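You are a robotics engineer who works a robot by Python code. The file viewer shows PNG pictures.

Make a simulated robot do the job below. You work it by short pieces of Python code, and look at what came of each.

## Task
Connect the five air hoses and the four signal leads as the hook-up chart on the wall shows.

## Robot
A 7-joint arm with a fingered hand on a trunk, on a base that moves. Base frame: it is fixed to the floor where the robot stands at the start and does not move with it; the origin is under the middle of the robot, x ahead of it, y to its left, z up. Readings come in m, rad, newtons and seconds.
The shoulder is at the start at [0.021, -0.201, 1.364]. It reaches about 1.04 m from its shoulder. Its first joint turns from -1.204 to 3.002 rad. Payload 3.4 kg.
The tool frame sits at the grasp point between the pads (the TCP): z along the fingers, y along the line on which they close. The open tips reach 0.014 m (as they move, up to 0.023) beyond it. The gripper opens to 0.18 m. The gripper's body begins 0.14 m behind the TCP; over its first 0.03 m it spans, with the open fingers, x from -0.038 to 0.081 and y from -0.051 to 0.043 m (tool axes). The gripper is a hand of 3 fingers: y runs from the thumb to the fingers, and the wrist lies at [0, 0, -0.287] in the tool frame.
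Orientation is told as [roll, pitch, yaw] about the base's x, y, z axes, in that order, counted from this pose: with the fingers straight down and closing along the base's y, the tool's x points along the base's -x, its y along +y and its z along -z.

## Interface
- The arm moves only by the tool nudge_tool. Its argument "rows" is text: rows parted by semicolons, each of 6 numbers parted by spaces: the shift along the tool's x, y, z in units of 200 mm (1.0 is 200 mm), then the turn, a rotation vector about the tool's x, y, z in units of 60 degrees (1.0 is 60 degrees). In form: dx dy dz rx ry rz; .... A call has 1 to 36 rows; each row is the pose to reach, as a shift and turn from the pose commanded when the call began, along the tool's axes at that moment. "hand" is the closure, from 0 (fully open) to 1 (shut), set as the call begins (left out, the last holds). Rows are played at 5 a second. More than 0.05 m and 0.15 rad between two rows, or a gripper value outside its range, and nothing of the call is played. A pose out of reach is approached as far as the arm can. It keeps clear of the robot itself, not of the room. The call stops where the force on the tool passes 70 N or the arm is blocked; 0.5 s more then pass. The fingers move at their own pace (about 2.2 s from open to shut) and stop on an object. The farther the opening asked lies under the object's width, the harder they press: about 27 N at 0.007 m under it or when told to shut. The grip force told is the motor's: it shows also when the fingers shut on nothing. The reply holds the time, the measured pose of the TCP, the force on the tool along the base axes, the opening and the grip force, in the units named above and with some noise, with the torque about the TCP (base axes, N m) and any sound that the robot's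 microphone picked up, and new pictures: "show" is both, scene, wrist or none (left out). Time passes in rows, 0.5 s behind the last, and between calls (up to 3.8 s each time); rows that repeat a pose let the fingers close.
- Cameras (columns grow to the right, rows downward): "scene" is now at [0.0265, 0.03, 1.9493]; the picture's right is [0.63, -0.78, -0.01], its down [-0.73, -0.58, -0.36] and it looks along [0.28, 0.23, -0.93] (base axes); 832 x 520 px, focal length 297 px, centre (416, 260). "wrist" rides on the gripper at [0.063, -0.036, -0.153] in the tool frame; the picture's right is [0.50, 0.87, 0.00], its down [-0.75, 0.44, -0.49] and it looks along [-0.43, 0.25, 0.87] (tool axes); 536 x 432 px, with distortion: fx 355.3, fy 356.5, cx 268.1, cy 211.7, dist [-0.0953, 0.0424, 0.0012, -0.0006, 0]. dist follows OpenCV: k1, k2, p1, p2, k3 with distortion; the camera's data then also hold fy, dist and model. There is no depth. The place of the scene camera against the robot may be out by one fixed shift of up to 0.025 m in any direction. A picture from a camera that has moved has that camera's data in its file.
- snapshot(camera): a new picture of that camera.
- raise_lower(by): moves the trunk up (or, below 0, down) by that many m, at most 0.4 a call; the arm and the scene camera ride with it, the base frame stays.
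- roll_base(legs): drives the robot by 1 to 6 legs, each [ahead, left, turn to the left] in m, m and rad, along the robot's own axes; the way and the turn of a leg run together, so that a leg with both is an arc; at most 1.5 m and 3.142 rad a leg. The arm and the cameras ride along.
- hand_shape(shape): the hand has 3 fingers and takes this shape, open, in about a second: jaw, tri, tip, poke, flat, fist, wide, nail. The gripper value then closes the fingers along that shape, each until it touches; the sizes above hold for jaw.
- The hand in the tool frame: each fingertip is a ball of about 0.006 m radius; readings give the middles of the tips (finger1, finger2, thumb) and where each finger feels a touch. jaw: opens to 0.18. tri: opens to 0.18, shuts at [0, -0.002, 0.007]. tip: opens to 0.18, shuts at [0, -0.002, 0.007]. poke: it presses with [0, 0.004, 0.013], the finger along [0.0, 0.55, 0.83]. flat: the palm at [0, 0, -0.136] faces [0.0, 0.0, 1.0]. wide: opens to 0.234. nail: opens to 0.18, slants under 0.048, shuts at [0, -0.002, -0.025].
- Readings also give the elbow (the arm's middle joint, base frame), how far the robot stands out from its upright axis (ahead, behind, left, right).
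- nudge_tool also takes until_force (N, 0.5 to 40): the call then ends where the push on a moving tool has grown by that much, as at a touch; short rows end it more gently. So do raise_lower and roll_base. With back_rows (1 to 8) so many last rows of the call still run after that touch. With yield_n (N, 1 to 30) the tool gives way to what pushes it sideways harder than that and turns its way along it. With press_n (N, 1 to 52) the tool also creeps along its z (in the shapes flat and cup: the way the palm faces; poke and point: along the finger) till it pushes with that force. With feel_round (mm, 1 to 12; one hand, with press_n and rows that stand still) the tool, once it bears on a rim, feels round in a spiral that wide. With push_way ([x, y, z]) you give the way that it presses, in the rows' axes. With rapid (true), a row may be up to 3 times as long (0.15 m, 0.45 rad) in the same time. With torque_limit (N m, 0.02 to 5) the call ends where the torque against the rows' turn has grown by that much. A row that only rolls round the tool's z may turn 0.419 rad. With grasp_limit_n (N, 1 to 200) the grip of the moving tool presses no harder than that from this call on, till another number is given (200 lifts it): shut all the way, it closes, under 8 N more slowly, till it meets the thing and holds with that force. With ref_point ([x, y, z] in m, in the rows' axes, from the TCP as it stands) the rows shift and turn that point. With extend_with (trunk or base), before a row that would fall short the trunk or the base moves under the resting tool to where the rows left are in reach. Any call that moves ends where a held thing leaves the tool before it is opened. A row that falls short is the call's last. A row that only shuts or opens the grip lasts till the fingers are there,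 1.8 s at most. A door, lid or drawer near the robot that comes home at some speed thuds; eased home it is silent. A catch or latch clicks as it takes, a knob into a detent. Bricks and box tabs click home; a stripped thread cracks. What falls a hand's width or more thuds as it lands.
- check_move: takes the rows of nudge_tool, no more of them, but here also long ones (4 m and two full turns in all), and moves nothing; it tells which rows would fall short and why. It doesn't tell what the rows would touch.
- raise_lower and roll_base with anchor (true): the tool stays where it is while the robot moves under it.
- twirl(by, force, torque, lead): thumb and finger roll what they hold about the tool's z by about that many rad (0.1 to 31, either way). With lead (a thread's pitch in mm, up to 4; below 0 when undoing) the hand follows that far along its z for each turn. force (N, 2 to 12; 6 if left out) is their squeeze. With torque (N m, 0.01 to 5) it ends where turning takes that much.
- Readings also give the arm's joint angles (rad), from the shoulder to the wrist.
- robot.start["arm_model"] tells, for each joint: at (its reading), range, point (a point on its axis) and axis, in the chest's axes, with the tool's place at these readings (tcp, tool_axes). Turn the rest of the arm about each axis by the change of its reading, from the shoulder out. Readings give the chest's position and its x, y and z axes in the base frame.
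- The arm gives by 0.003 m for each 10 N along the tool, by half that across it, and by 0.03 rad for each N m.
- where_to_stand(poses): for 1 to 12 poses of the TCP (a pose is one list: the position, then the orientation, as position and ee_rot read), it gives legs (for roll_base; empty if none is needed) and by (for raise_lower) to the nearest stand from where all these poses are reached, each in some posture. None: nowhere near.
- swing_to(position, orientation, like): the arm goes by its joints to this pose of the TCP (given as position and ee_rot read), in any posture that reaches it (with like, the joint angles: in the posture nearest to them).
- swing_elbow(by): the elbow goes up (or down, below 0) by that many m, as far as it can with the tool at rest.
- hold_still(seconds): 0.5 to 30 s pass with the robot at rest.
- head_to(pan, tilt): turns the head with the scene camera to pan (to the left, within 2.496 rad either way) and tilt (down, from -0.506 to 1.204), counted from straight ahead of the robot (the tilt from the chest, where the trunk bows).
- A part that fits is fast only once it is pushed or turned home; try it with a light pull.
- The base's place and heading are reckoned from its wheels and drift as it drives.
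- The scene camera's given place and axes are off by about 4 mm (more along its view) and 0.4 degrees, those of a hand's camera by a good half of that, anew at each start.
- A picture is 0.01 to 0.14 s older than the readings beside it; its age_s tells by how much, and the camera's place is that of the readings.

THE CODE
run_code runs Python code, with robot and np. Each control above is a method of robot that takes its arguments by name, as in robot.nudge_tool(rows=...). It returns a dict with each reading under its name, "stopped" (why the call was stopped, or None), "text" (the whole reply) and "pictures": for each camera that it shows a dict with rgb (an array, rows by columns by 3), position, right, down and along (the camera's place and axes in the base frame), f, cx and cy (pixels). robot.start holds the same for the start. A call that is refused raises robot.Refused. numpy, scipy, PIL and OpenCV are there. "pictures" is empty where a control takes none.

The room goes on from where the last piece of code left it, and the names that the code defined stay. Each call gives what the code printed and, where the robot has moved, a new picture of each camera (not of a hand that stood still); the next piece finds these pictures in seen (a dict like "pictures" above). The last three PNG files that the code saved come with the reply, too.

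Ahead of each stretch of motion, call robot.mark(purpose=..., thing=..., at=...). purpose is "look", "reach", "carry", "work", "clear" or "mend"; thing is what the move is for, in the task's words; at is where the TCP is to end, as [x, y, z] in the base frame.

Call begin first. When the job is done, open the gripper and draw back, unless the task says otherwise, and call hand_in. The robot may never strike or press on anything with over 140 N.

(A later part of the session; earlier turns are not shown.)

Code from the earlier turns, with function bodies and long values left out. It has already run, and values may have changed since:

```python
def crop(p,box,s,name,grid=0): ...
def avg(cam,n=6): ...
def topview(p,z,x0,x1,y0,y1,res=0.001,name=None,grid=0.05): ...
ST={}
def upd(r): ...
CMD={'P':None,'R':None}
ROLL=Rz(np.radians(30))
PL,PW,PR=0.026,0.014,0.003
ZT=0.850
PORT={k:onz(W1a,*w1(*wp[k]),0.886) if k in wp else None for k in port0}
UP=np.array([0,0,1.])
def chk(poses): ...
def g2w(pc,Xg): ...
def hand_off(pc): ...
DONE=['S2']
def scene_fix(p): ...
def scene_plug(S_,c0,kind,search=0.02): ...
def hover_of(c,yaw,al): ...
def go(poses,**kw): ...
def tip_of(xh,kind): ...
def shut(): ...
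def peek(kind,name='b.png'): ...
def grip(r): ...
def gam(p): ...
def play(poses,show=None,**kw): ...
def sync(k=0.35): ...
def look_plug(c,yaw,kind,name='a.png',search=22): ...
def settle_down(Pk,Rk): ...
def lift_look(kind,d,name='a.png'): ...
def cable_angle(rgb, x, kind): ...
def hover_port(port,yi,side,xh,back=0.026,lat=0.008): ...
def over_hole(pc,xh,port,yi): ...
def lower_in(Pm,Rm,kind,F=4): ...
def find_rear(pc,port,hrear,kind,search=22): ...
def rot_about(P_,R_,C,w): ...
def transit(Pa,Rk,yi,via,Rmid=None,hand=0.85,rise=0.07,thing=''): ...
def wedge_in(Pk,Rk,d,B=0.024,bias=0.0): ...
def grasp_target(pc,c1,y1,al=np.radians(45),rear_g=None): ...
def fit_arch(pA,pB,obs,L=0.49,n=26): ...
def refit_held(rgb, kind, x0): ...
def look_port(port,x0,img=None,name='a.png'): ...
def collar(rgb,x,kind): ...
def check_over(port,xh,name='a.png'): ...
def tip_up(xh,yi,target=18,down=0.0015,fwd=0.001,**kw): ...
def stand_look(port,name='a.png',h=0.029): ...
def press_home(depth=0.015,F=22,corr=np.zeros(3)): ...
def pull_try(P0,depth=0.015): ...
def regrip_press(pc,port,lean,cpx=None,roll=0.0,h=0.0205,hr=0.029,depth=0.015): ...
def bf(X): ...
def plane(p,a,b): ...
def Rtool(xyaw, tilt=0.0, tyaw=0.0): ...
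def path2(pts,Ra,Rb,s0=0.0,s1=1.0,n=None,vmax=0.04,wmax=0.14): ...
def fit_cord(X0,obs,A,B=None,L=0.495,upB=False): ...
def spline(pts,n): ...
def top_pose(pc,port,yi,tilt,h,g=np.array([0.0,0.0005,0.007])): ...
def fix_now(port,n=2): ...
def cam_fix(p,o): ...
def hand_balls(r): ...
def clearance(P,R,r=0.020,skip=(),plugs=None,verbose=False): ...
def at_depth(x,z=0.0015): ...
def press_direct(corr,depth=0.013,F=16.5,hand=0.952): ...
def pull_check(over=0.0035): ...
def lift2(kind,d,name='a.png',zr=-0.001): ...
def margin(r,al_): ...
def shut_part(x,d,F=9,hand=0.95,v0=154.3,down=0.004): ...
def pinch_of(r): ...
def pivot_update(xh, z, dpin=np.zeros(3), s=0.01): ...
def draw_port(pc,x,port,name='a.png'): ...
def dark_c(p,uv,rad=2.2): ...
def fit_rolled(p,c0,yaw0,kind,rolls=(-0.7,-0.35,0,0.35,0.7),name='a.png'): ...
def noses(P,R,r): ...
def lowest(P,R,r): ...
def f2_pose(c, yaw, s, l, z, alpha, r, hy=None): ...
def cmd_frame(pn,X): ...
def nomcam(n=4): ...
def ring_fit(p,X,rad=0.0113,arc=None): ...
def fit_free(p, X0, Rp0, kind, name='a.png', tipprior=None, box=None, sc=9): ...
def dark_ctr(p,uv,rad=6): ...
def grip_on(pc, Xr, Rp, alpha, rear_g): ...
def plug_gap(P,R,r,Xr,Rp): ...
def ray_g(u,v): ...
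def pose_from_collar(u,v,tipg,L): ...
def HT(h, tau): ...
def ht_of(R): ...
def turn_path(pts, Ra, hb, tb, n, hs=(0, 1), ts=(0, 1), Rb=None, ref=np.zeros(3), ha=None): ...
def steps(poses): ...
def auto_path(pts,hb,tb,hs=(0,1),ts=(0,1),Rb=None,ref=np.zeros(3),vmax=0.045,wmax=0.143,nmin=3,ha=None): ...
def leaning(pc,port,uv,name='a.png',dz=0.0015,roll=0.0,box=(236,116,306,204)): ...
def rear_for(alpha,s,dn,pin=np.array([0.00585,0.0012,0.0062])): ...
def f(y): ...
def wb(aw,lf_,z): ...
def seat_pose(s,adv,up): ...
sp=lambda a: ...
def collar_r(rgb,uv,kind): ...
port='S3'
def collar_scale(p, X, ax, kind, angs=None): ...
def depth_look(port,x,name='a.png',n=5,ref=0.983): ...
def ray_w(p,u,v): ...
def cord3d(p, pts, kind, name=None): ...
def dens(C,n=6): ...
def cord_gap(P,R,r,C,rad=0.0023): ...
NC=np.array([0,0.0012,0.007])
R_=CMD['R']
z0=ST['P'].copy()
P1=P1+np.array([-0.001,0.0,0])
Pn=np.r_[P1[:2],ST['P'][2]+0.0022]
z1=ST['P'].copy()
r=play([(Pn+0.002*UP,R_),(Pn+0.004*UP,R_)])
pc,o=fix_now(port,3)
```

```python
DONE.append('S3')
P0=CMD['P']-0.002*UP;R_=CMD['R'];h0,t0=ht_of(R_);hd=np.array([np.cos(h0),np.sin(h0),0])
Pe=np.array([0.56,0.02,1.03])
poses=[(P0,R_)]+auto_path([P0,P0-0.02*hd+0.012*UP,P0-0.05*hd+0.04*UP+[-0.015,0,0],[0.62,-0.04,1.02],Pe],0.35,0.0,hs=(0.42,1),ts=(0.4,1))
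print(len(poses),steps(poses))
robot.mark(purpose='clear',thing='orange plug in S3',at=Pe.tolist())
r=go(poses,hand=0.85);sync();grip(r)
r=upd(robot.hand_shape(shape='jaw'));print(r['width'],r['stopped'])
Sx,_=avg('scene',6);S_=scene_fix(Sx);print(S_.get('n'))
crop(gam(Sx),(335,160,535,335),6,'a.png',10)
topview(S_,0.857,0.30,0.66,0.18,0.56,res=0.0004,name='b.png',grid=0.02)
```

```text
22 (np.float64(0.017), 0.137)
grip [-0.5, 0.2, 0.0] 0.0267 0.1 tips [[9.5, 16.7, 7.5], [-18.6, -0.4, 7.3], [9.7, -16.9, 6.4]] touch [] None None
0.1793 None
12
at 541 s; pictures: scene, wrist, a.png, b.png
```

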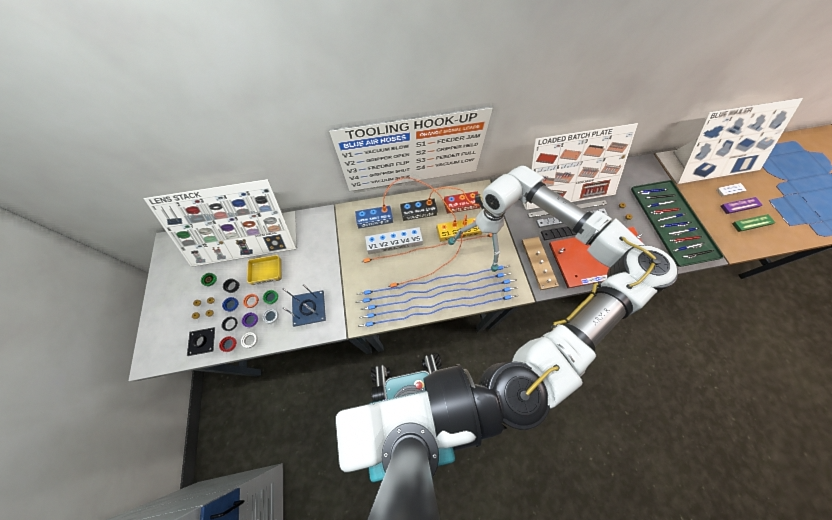

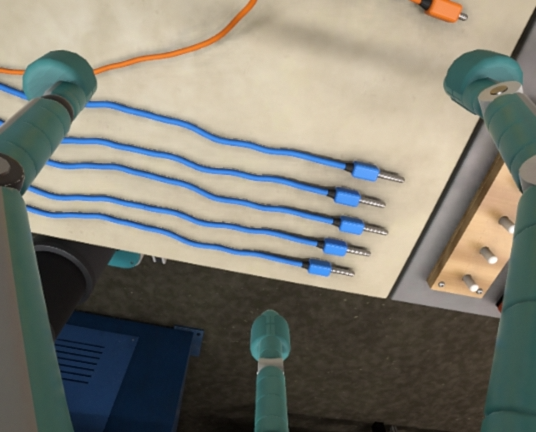

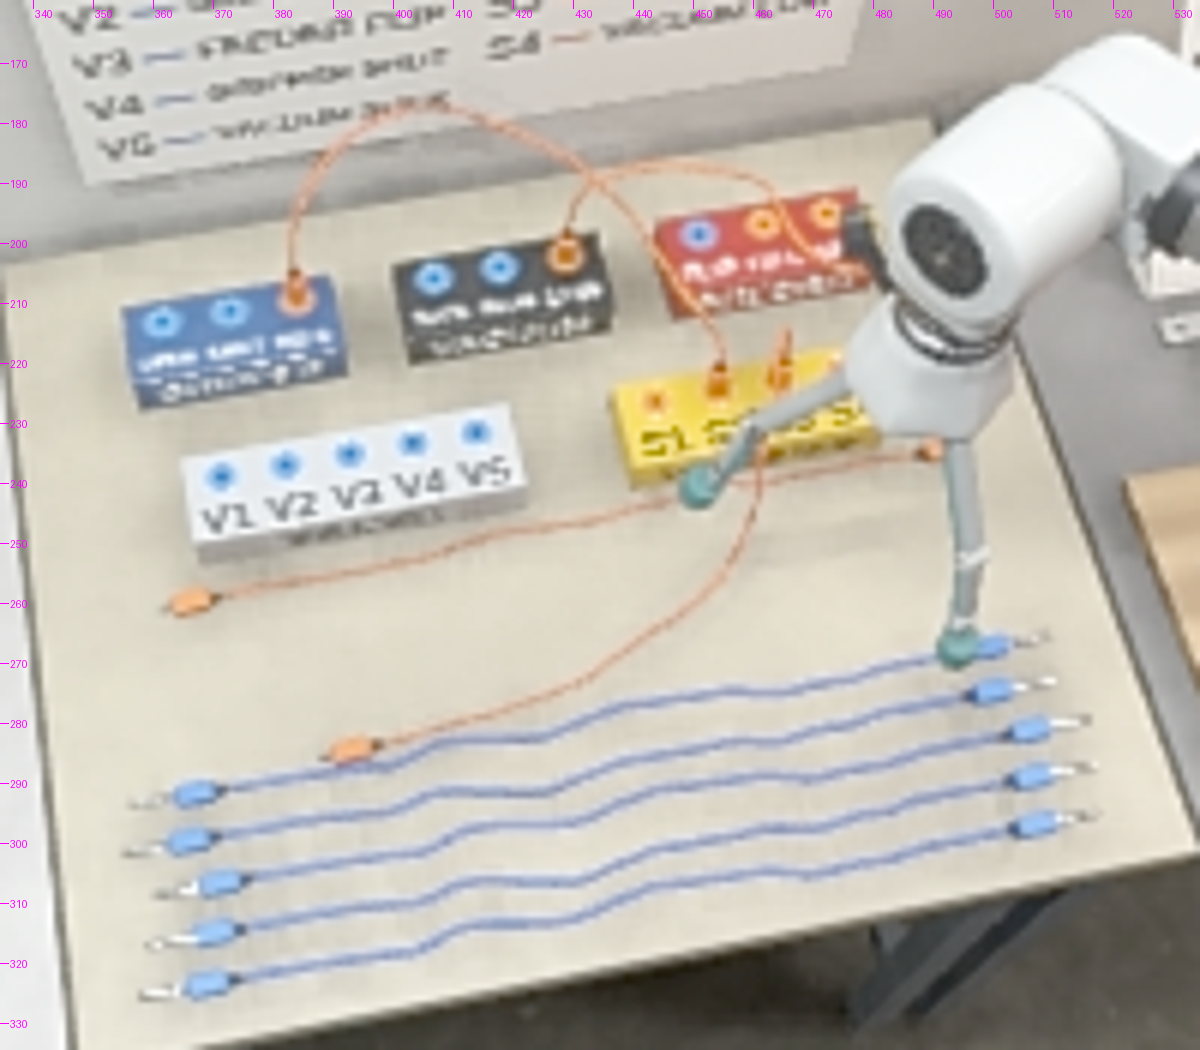

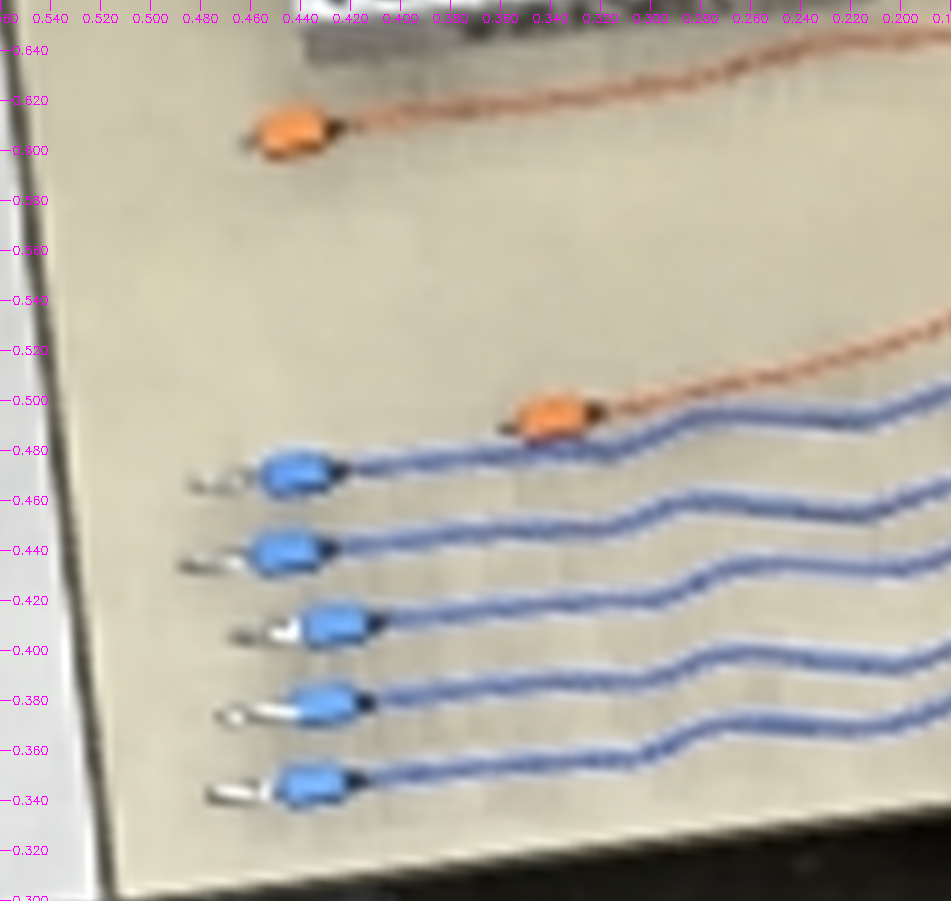

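```python
import inspect
Sa,_=avg('scene',6)
crop(gam(Sa),(200,60,640,400),2.6,'a.png',20)
print(ST['P'],ht_of(ST['R']),ST['r']['joints'] if 'joints' in ST['r'] else list(ST['r'].keys()))
```

```text
[0.5609 0.0206 1.0277] (0.3500166375325874, 0.004598091920792012) ['stopped', 'text', 'time', 'position', 'ee_rot', 'force', 'torque', 'width', 'gripper_force', 'shape', 'fingertips', 'joint angles', 'elbow', 'trunk travel left (down, up)', 'robot x, y, heading', 'stands out', 'chest position', 'chest axes', 'head pan, tilt', 'pictures']
at 541 s; pictures: a.png
```

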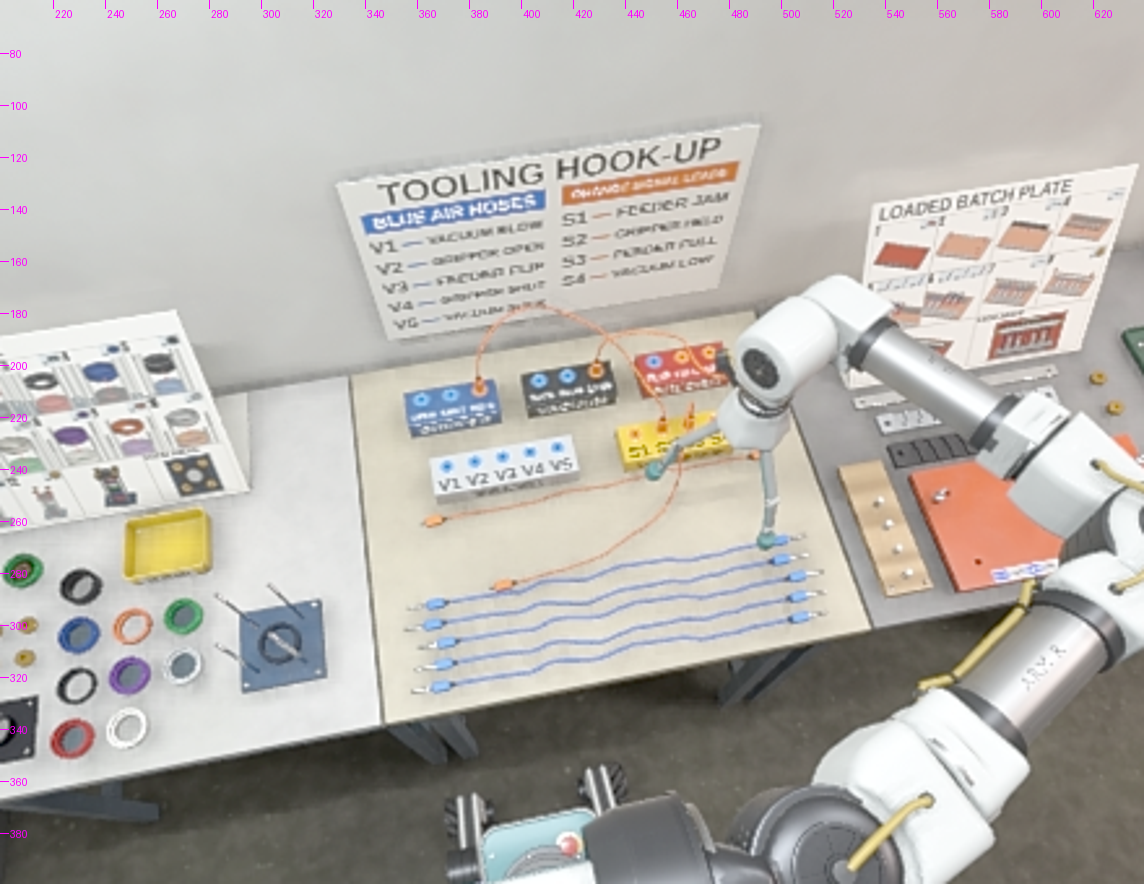

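```python
import linecache,re
ks=sorted([k for k in linecache.cache if re.match(r'^<?code\d+>?$',k)],key=lambda k:int(re.findall(r'\d+',k)[0]))
src={k:''.join(linecache.cache[k][2]) for k in ks}
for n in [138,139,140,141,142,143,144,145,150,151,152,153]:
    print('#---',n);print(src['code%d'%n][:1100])
Sx,_=avg('scene',8);S_=scene_fix(Sx);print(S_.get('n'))
topview(S_,0.857,0.30,0.92,-0.20,0.56,res=0.0007,name='a.png',grid=0.05)
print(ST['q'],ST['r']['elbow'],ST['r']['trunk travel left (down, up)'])
```

```text
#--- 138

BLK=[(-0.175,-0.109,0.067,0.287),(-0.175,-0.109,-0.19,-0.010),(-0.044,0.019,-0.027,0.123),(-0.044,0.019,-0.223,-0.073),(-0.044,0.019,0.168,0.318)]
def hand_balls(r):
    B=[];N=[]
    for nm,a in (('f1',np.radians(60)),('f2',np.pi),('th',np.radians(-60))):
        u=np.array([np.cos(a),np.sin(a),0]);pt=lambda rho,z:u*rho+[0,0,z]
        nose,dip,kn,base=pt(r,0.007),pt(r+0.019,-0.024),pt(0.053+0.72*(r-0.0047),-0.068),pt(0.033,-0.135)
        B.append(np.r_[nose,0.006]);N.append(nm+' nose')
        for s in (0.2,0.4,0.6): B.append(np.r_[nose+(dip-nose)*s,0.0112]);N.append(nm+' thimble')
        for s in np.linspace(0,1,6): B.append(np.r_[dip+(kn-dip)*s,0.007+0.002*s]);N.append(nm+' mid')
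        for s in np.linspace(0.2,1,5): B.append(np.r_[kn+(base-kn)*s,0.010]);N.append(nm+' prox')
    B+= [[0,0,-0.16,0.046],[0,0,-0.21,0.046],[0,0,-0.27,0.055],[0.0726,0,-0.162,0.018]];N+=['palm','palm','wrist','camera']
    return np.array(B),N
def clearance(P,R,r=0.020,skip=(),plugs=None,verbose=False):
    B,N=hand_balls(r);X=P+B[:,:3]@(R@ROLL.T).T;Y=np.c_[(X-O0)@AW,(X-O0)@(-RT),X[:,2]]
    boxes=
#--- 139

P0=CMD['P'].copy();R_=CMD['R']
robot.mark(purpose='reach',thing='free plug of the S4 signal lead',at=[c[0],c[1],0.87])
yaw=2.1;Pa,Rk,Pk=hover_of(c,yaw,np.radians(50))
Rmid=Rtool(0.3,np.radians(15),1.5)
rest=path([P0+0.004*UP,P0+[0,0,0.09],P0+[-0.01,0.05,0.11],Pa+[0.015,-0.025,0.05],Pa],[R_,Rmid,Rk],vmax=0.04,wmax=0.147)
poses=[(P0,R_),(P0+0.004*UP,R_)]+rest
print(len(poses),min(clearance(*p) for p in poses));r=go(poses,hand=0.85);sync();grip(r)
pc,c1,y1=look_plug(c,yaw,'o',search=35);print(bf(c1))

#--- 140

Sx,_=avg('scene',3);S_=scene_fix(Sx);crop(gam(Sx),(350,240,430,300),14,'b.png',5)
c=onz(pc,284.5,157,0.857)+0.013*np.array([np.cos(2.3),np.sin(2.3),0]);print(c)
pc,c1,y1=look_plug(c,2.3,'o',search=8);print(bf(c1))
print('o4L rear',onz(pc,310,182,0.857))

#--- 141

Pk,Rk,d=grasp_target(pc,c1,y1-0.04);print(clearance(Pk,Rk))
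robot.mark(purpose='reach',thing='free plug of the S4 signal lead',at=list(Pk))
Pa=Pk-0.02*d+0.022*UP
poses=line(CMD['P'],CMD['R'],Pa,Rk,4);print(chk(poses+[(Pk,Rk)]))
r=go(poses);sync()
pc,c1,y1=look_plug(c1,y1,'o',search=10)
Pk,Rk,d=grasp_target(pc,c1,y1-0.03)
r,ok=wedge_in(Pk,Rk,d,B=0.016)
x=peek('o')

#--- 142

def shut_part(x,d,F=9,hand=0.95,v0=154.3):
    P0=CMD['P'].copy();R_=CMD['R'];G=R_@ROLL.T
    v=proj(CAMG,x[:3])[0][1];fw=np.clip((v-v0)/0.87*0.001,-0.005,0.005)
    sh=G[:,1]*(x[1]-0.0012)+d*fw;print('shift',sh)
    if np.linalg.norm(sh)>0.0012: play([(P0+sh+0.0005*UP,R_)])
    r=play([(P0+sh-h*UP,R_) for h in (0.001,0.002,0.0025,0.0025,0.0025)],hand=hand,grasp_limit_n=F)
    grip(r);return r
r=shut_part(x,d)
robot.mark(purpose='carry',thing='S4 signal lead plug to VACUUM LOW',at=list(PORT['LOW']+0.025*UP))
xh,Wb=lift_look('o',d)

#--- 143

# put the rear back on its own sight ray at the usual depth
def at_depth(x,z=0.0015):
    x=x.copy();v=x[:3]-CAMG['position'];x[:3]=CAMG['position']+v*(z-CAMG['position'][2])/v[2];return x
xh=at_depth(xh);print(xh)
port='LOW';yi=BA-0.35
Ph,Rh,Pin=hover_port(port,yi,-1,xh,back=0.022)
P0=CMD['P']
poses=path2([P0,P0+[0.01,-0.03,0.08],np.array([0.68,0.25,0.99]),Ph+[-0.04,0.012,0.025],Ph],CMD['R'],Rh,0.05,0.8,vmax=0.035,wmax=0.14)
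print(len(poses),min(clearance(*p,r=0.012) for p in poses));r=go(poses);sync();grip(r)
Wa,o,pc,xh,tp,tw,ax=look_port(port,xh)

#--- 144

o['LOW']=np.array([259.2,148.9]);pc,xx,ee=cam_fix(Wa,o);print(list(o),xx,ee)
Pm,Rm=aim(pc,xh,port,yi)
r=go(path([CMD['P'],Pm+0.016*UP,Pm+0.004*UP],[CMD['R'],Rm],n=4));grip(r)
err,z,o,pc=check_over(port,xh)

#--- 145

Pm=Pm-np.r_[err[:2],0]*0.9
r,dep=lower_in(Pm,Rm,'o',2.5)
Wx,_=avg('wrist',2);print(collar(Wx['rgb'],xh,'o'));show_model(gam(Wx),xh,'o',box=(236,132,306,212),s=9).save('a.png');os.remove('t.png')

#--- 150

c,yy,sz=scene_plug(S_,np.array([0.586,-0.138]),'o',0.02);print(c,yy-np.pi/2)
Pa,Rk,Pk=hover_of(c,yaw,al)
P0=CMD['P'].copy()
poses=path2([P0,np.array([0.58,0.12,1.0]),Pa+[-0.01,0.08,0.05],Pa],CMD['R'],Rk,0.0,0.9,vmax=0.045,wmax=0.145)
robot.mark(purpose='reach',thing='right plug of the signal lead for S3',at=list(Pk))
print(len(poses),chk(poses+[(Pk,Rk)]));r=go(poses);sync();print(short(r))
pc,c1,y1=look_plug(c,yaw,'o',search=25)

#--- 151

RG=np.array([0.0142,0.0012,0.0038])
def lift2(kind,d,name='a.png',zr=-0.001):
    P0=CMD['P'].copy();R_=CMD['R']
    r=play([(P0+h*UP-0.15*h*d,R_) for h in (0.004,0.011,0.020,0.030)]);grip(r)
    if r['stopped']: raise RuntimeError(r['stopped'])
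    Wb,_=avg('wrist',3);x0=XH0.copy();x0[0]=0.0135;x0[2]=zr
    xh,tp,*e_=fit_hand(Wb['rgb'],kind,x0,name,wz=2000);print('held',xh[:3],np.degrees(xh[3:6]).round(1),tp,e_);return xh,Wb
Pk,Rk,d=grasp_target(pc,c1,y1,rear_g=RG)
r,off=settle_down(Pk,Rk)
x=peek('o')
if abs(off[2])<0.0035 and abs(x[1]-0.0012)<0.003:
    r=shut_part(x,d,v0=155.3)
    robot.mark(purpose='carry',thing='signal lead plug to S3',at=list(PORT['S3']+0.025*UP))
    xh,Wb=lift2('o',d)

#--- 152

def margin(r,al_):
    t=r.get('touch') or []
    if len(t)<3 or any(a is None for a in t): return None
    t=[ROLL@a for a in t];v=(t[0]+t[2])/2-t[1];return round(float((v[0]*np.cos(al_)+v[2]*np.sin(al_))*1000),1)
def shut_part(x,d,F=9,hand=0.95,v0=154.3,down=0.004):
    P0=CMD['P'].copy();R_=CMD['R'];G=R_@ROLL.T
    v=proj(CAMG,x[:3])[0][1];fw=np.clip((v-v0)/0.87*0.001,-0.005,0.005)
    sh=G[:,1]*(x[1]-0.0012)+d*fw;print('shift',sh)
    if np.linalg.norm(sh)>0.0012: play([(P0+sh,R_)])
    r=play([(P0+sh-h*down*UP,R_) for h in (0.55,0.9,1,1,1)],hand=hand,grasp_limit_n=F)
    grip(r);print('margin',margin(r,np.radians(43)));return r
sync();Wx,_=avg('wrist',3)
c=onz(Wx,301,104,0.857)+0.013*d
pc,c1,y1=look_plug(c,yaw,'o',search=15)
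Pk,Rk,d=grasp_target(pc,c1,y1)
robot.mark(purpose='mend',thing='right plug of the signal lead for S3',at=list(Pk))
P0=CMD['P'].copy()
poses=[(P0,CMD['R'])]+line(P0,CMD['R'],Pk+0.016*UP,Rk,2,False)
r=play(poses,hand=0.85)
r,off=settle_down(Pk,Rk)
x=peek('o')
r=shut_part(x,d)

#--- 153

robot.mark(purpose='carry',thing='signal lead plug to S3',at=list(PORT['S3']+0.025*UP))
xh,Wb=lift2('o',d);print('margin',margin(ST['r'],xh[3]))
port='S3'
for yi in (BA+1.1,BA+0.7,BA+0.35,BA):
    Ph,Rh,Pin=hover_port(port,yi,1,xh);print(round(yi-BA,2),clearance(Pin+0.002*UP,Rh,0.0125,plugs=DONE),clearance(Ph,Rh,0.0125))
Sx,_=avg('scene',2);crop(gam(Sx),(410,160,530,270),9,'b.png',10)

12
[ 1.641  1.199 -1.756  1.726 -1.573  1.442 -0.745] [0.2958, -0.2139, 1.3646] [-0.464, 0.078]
at 541 s; pictures: a.png
```

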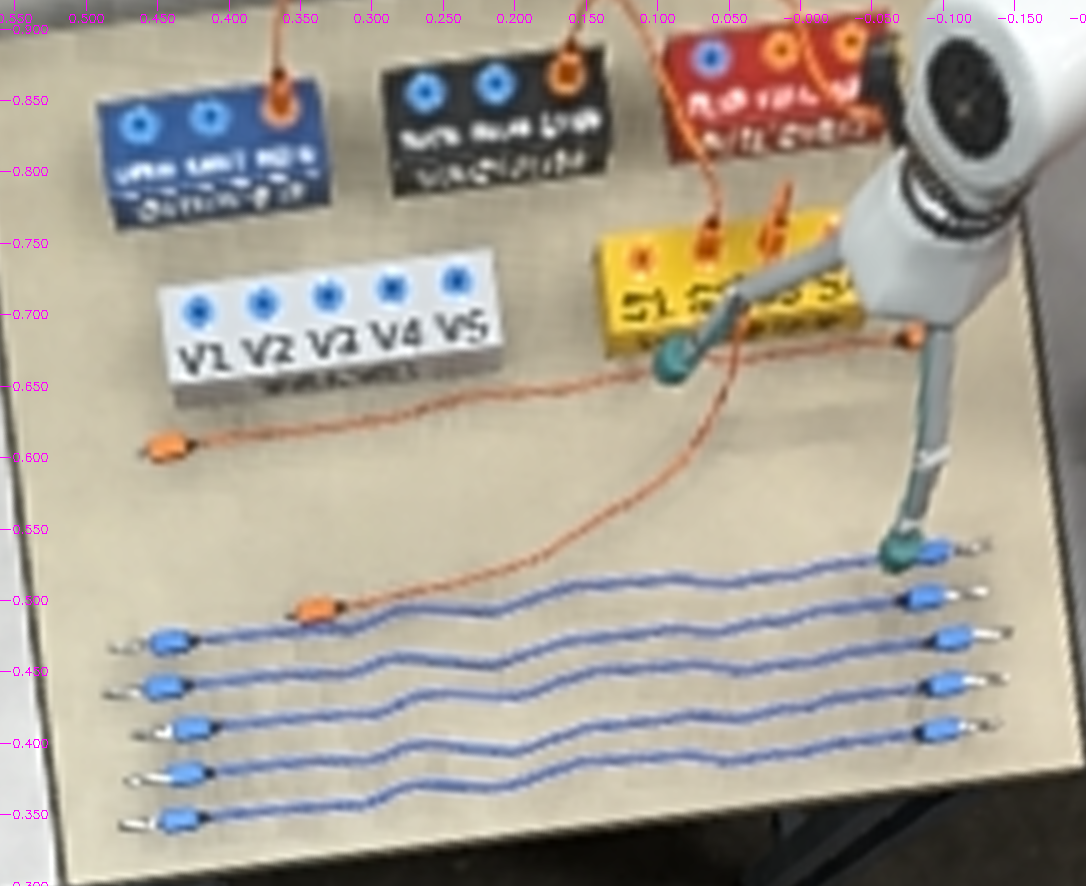

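```python
BL=[scene_plug(S_,np.array(c),'b',0.012) for c in [(0.471,0.442),(0.439,0.445),(0.410,0.425),(0.379,0.430),(0.346,0.435)]]
for b in BL: print(b[0],round(b[1],3))
c=BL[0][0];yaw=1.69;al=np.radians(45)
Pa,Rk,Pk=hover_of(c,yaw,al)
P0=CMD['P'].copy();hb,tb=ht_of(Rk);print(hb,tb)
poses=auto_path([P0,[0.53,0.15,1.02],Pa+[0.01,-0.09,0.05],Pa],hb,tb,hs=(0,0.85),ts=(0.3,1),Rb=Rk)
print(len(poses),steps(poses),chk(poses+[(Pk,Rk)]))
```

```text
[0.4703 0.4413 0.857 ] 0.138
[0.439  0.4451 0.857 ] 0.102
[0.41   0.4254 0.857 ] 0.098
[0.3783 0.429  0.857 ] 0.087
[0.3463 0.4342 0.857 ] 0.107
-1.4515926535897932 -0.7853981633974484
22 (np.float64(0.026), 0.138) every row is in reach
at 541 s; pictures: scene, wrist
```

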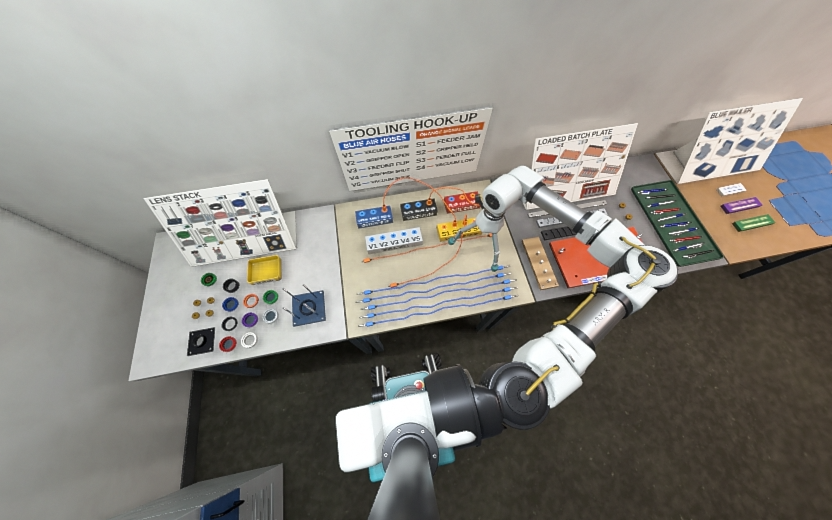

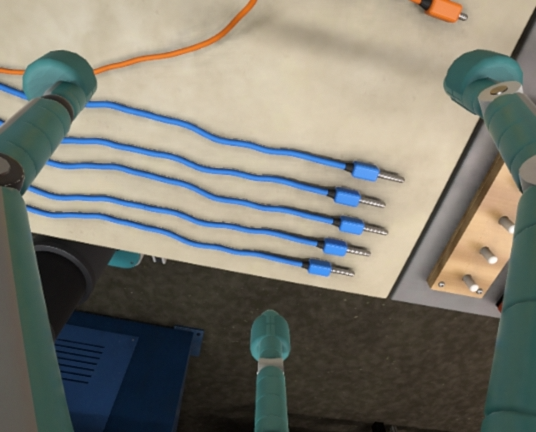

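```python
robot.mark(purpose='reach',thing='left plug of the air hose for V3',at=list(Pk))
r=go(poses,hand=0.86,grasp_limit_n=9);sync();grip(r)
pc,c1,y1=look_plug(c,yaw,'b',search=22)
x=fit_rolled(pc,c1,y1,'b',rolls=(-0.35,0,0.35),name='b.png')
```

```text
grip [-0.3, 0.3, -0.2] 0.0247 0.1 tips [[9.6, 15.4, 6.7], [-19.4, 0.1, 7.0], [9.7, -17.2, 7.4]] touch [] None None
plug [0.47   0.4451 0.8549] 1.681 res 0.12 60 ports []
plug [0.4698 0.4464 0.8543] yaw 1.679 roll/pitch [-0.5 -0.9] 59
at 546 s; pictures: scene, wrist, a.png, b.png
```

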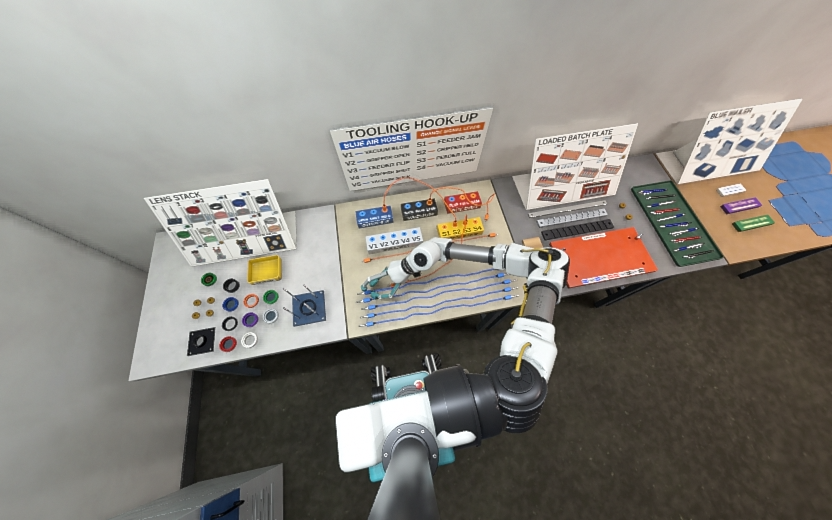

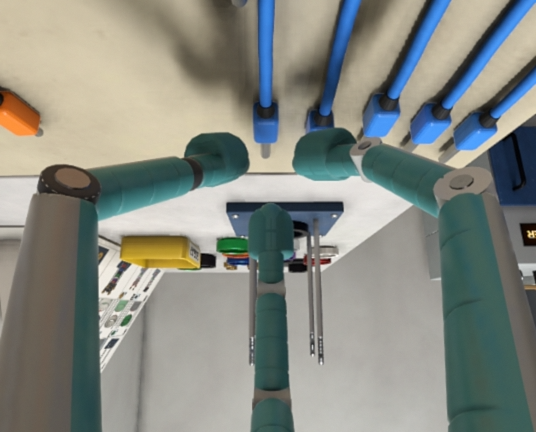

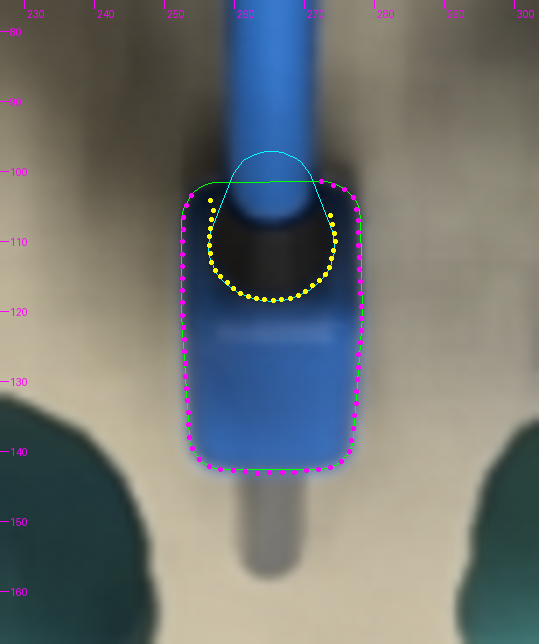

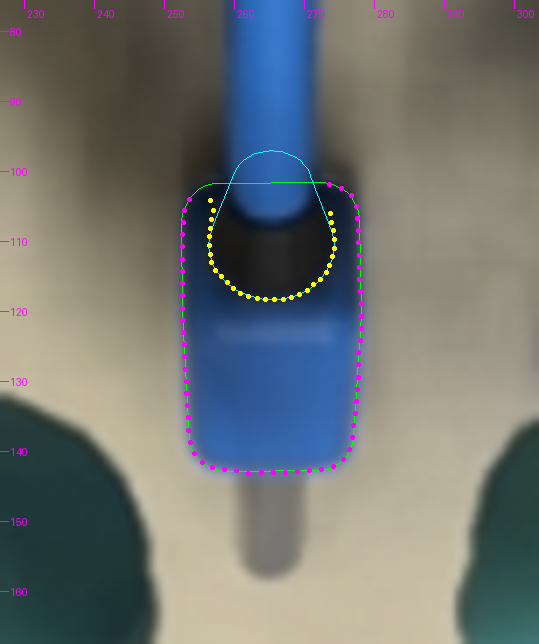

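```python
def lying(c,yaw):
    d=np.array([np.cos(yaw),np.sin(yaw),0]);return np.r_[c[:2],ZT+0.007]-d*PL/2,np.stack([d,np.cross(UP,d),UP],1)
Pk,Rk,d=grasp_target(pc,c1,y1);Pv,Gv=hand_off(pc);off=CMD['P']-Pv;print(Pk,off)
for r_ in (0.0194,0.018):
    print(plug_gap(Pk-off,Rk,r_,*lying(c1,y1)),plug_gap(Pk-off,Rk,r_,*lying(c1+BL[1][0]-BL[0][0],y1)),lowest(Pk,Rk,r_))
r,ok=wedge_in(Pk,Rk,d,B=0.018)
x=peek('b','a.png')
```

```text
[0.4712 0.4393 0.87  ] [-0.0004 -0.0015  0.0002]
('f1 thimble', 0.0007) ('f1 thimble', -0.0032) {'f1': np.float64(0.0), 'f2': np.float64(22.8), 'th': np.float64(0.0)}
('f1 thimble', -0.0005) ('f1 thimble', -0.0028) {'f1': np.float64(0.5), 'f2': np.float64(21.8), 'th': np.float64(0.5)}
stop stopped in row 11: of 11 off [-0.0001 -0.0008 -0.0009] [None, None, [0.0046, -0.0199, 0.0153]] True
before shut: rear [0.0152 0.001  0.0032] [45.1 -0.4 -0.8] 0.12 114 31
at 549 s; pictures: scene, wrist, a.png
```

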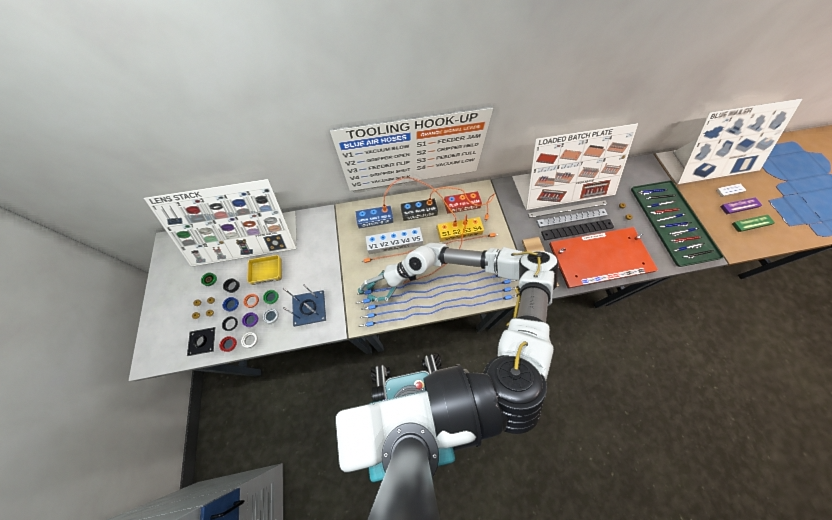

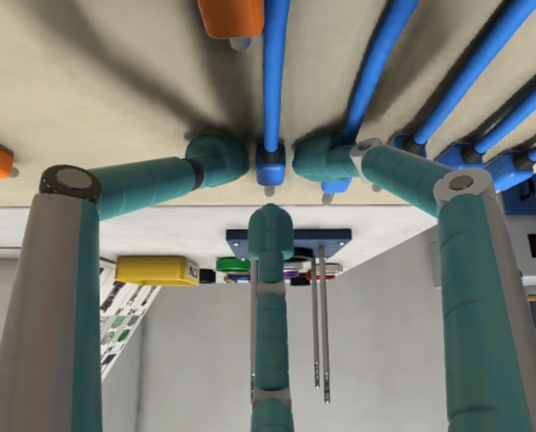

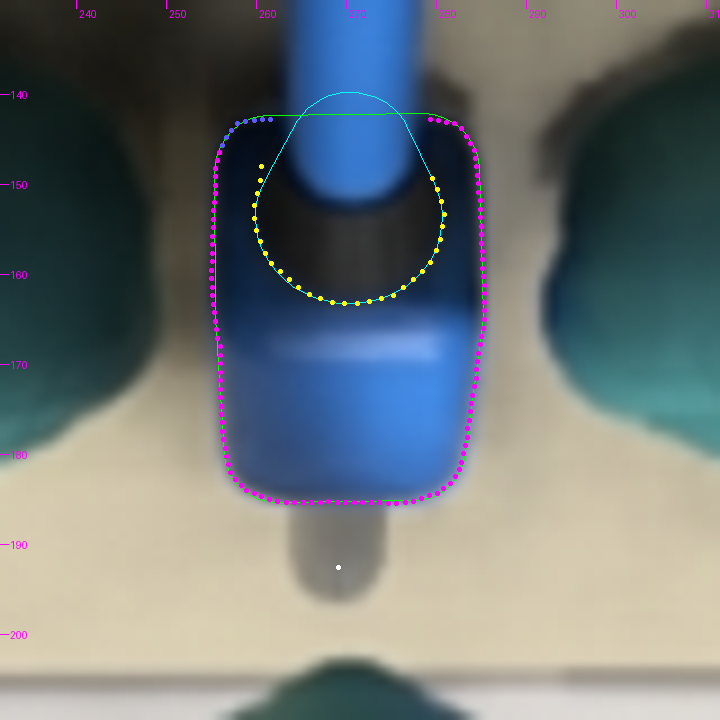

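```python
r=shut_part(x,d)
robot.mark(purpose='carry',thing='air hose plug to V3',at=list(PORT['V3']+0.03*UP))
m_=margin(r,np.radians(43))
if m_ is not None and m_>1.5:
    xh,Wb=lift2('b',d);print('margin',margin(ST['r'],xh[3]))
```

```text
shift [ 0.0003 -0.0008 -0.    ]
grip [-1.5, -0.4, 6.8] 0.015 8.4 tips [[5.4, 11.5, 6.8], [-8.5, 1.5, 5.1], [5.6, -9.0, 6.3]] touch [[4.8, 7.7, 6.6], [-7.6, 0.5, 11.9], [6.2, -5.4, 6.7]] None None
margin 6.0
grip [-1.1, 0.2, -0.1] 0.0136 6.3 tips [[5.4, 11.5, 6.8], [-6.1, 1.0, 5.1], [5.4, -10.8, 5.8]] touch [[4.8, 7.7, 7.3], [-2.8, 0.6, 9.9], [5.3, -6.0, 7.3]] None None
held [ 0.0126  0.0025 -0.001 ] [38.  -3.5  1.7] [-0.0218 -0.0009  0.0431] [np.float64(0.13107048230895657), 24, 30]
margin 4.6
at 552 s; pictures: scene, wrist, a.png
```

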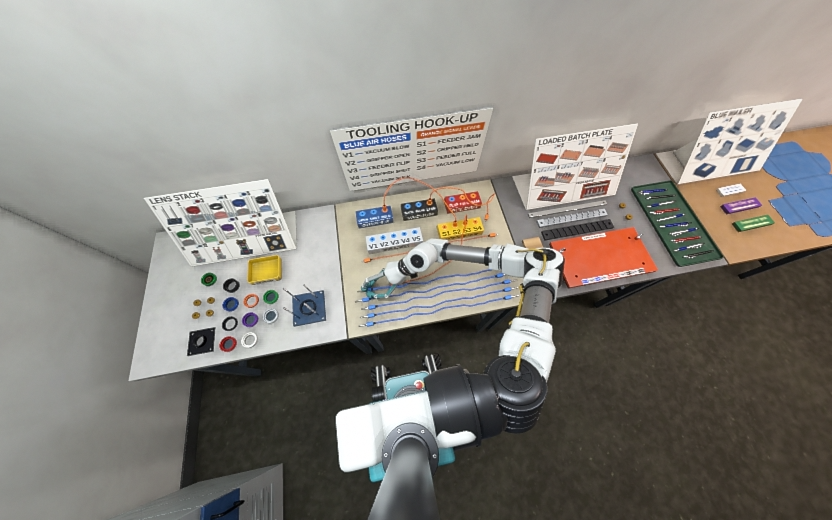

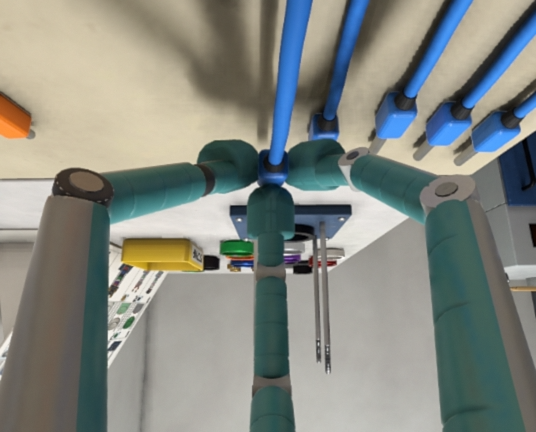

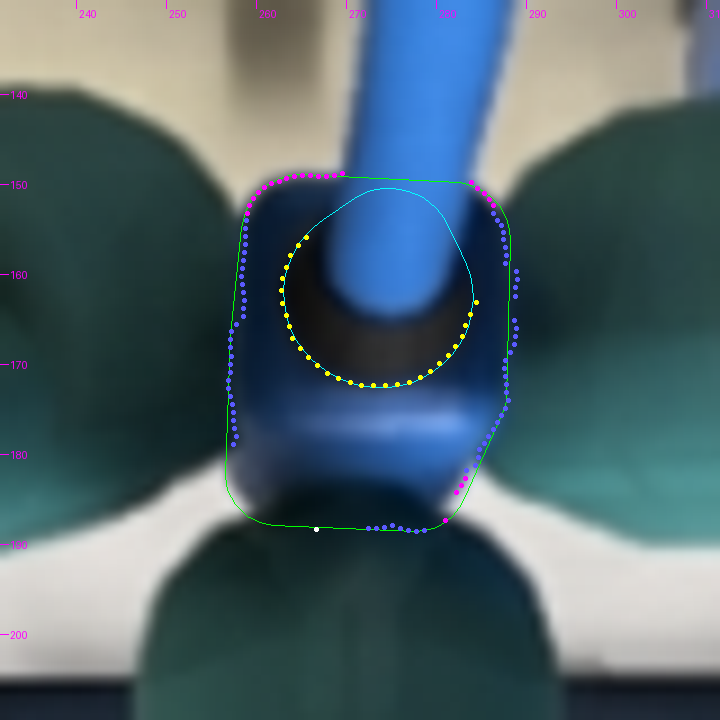

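```python
port='V3'
P0=CMD['P'].copy()
for yi in (-1.3,-1.1,-0.9,-0.7):
    Ph,Rh,Pin=hover_port(port,yi,1,xh,back=0.022,lat=0.0)
    hb,tb=ht_of(Rh)
    poses=auto_path([P0,P0+[0.04,-0.015,0.05],Ph+[-0.06,0.035,0.022],Ph],hb,tb,hs=(0.2,1),ts=(0.05,0.95),Rb=Rh,vmax=0.03,wmax=0.12)
    print(yi,round(hb,2),round(tb,2),len(poses),Ph,chk(poses+[(Pin,Rh)])[:150])
```

```text
-1.3 -1.3 0.66 18 [0.6859 0.3639 0.955 ] every row is in reach
-1.1 -1.1 0.66 19 [0.6792 0.3617 0.955 ] every row is in reach
-0.9 -0.9 0.66 20 [0.673  0.3582 0.955 ] every row is in reach
-0.7 -0.7 0.66 21 [0.6677 0.3536 0.955 ] every row is in reach
at 552 s; pictures: scene, wrist
```

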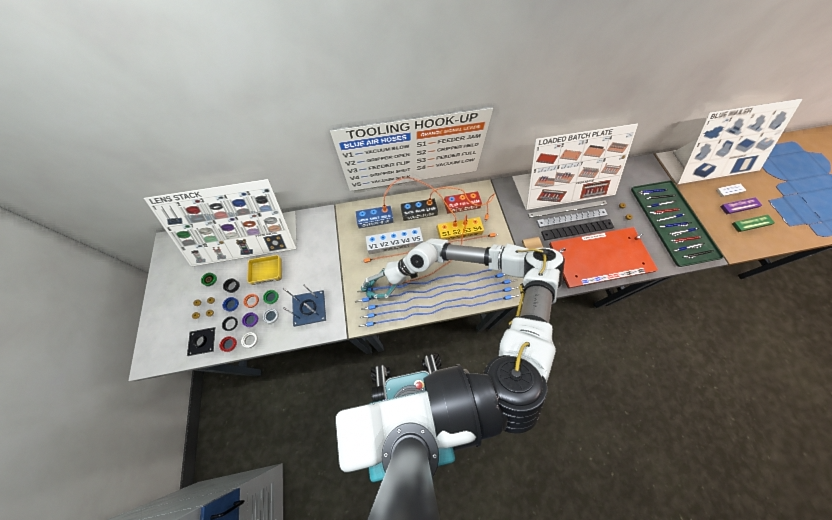

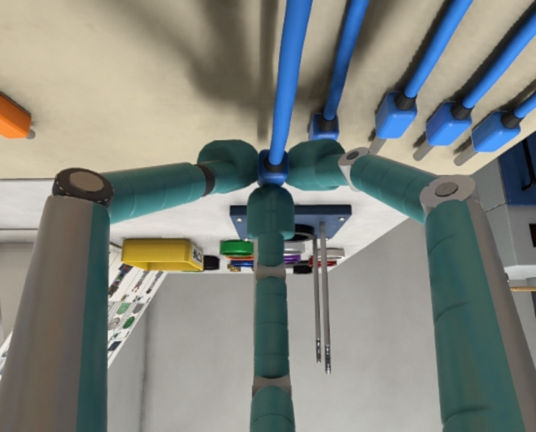

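```python
yi=-1.2
Ph,Rh,Pin=hover_port(port,yi,1,xh,back=0.018,lat=0.0);hb,tb=ht_of(Rh)
poses=auto_path([P0,P0+[0.04,-0.015,0.05],Ph+[-0.06,0.03,0.02],Ph],hb,tb,hs=(0.2,1),ts=(0.05,0.95),Rb=Rh,vmax=0.03,wmax=0.12)
tp=tip_of(xh,'b');print(np.array([bf(P+R@ROLL.T@tp) for P,R in poses])[8:].round(3).tolist())
r=go(poses);sync();grip(r);print('margin',margin(r,xh[3]))
Wa,o,pc,xh2,tp,tw,ax=look_port(port,xh)
Sx,_=avg('scene',8);S_=scene_fix(Sx);crop(gam(Sx),(360,205,420,260),15,'b.png',5)
```

```text
[[-0.257, 0.299, 0.929], [-0.24, 0.288, 0.931], [-0.223, 0.276, 0.931], [-0.207, 0.264, 0.93], [-0.192, 0.252, 0.927], [-0.178, 0.24, 0.923], [-0.166, 0.228, 0.92], [-0.156, 0.218, 0.916], [-0.147, 0.21, 0.913], [-0.14, 0.203, 0.91], [-0.135, 0.2, 0.908]]
grip [-0.6, 0.6, -0.2] 0.014 6.3 tips [[3.8, 11.9, 7.3], [-4.8, 0.7, 4.3], [5.4, -10.8, 5.8]] touch [[4.4, 8.9, 7.1], [-2.6, 0.7, 10.3], [6.0, -7.3, 5.7]] None None
margin 3.7
in hand [ 0.0165  0.0032 -0.0025] [43.4 -8.7 -5.2] res 0.23 25 11 | ports ['V1', 'V5', 'SUCK'] [ 0.0005  0.0003  0.0009 -0.0003 -0.0015  0.0013] 0.07 
 tip-port [-0.0037  0.0251  0.0185] axis [ 0.0537  0.1224 -0.991 ]
at 565 s; pictures: scene, wrist, a.png, b.png
```

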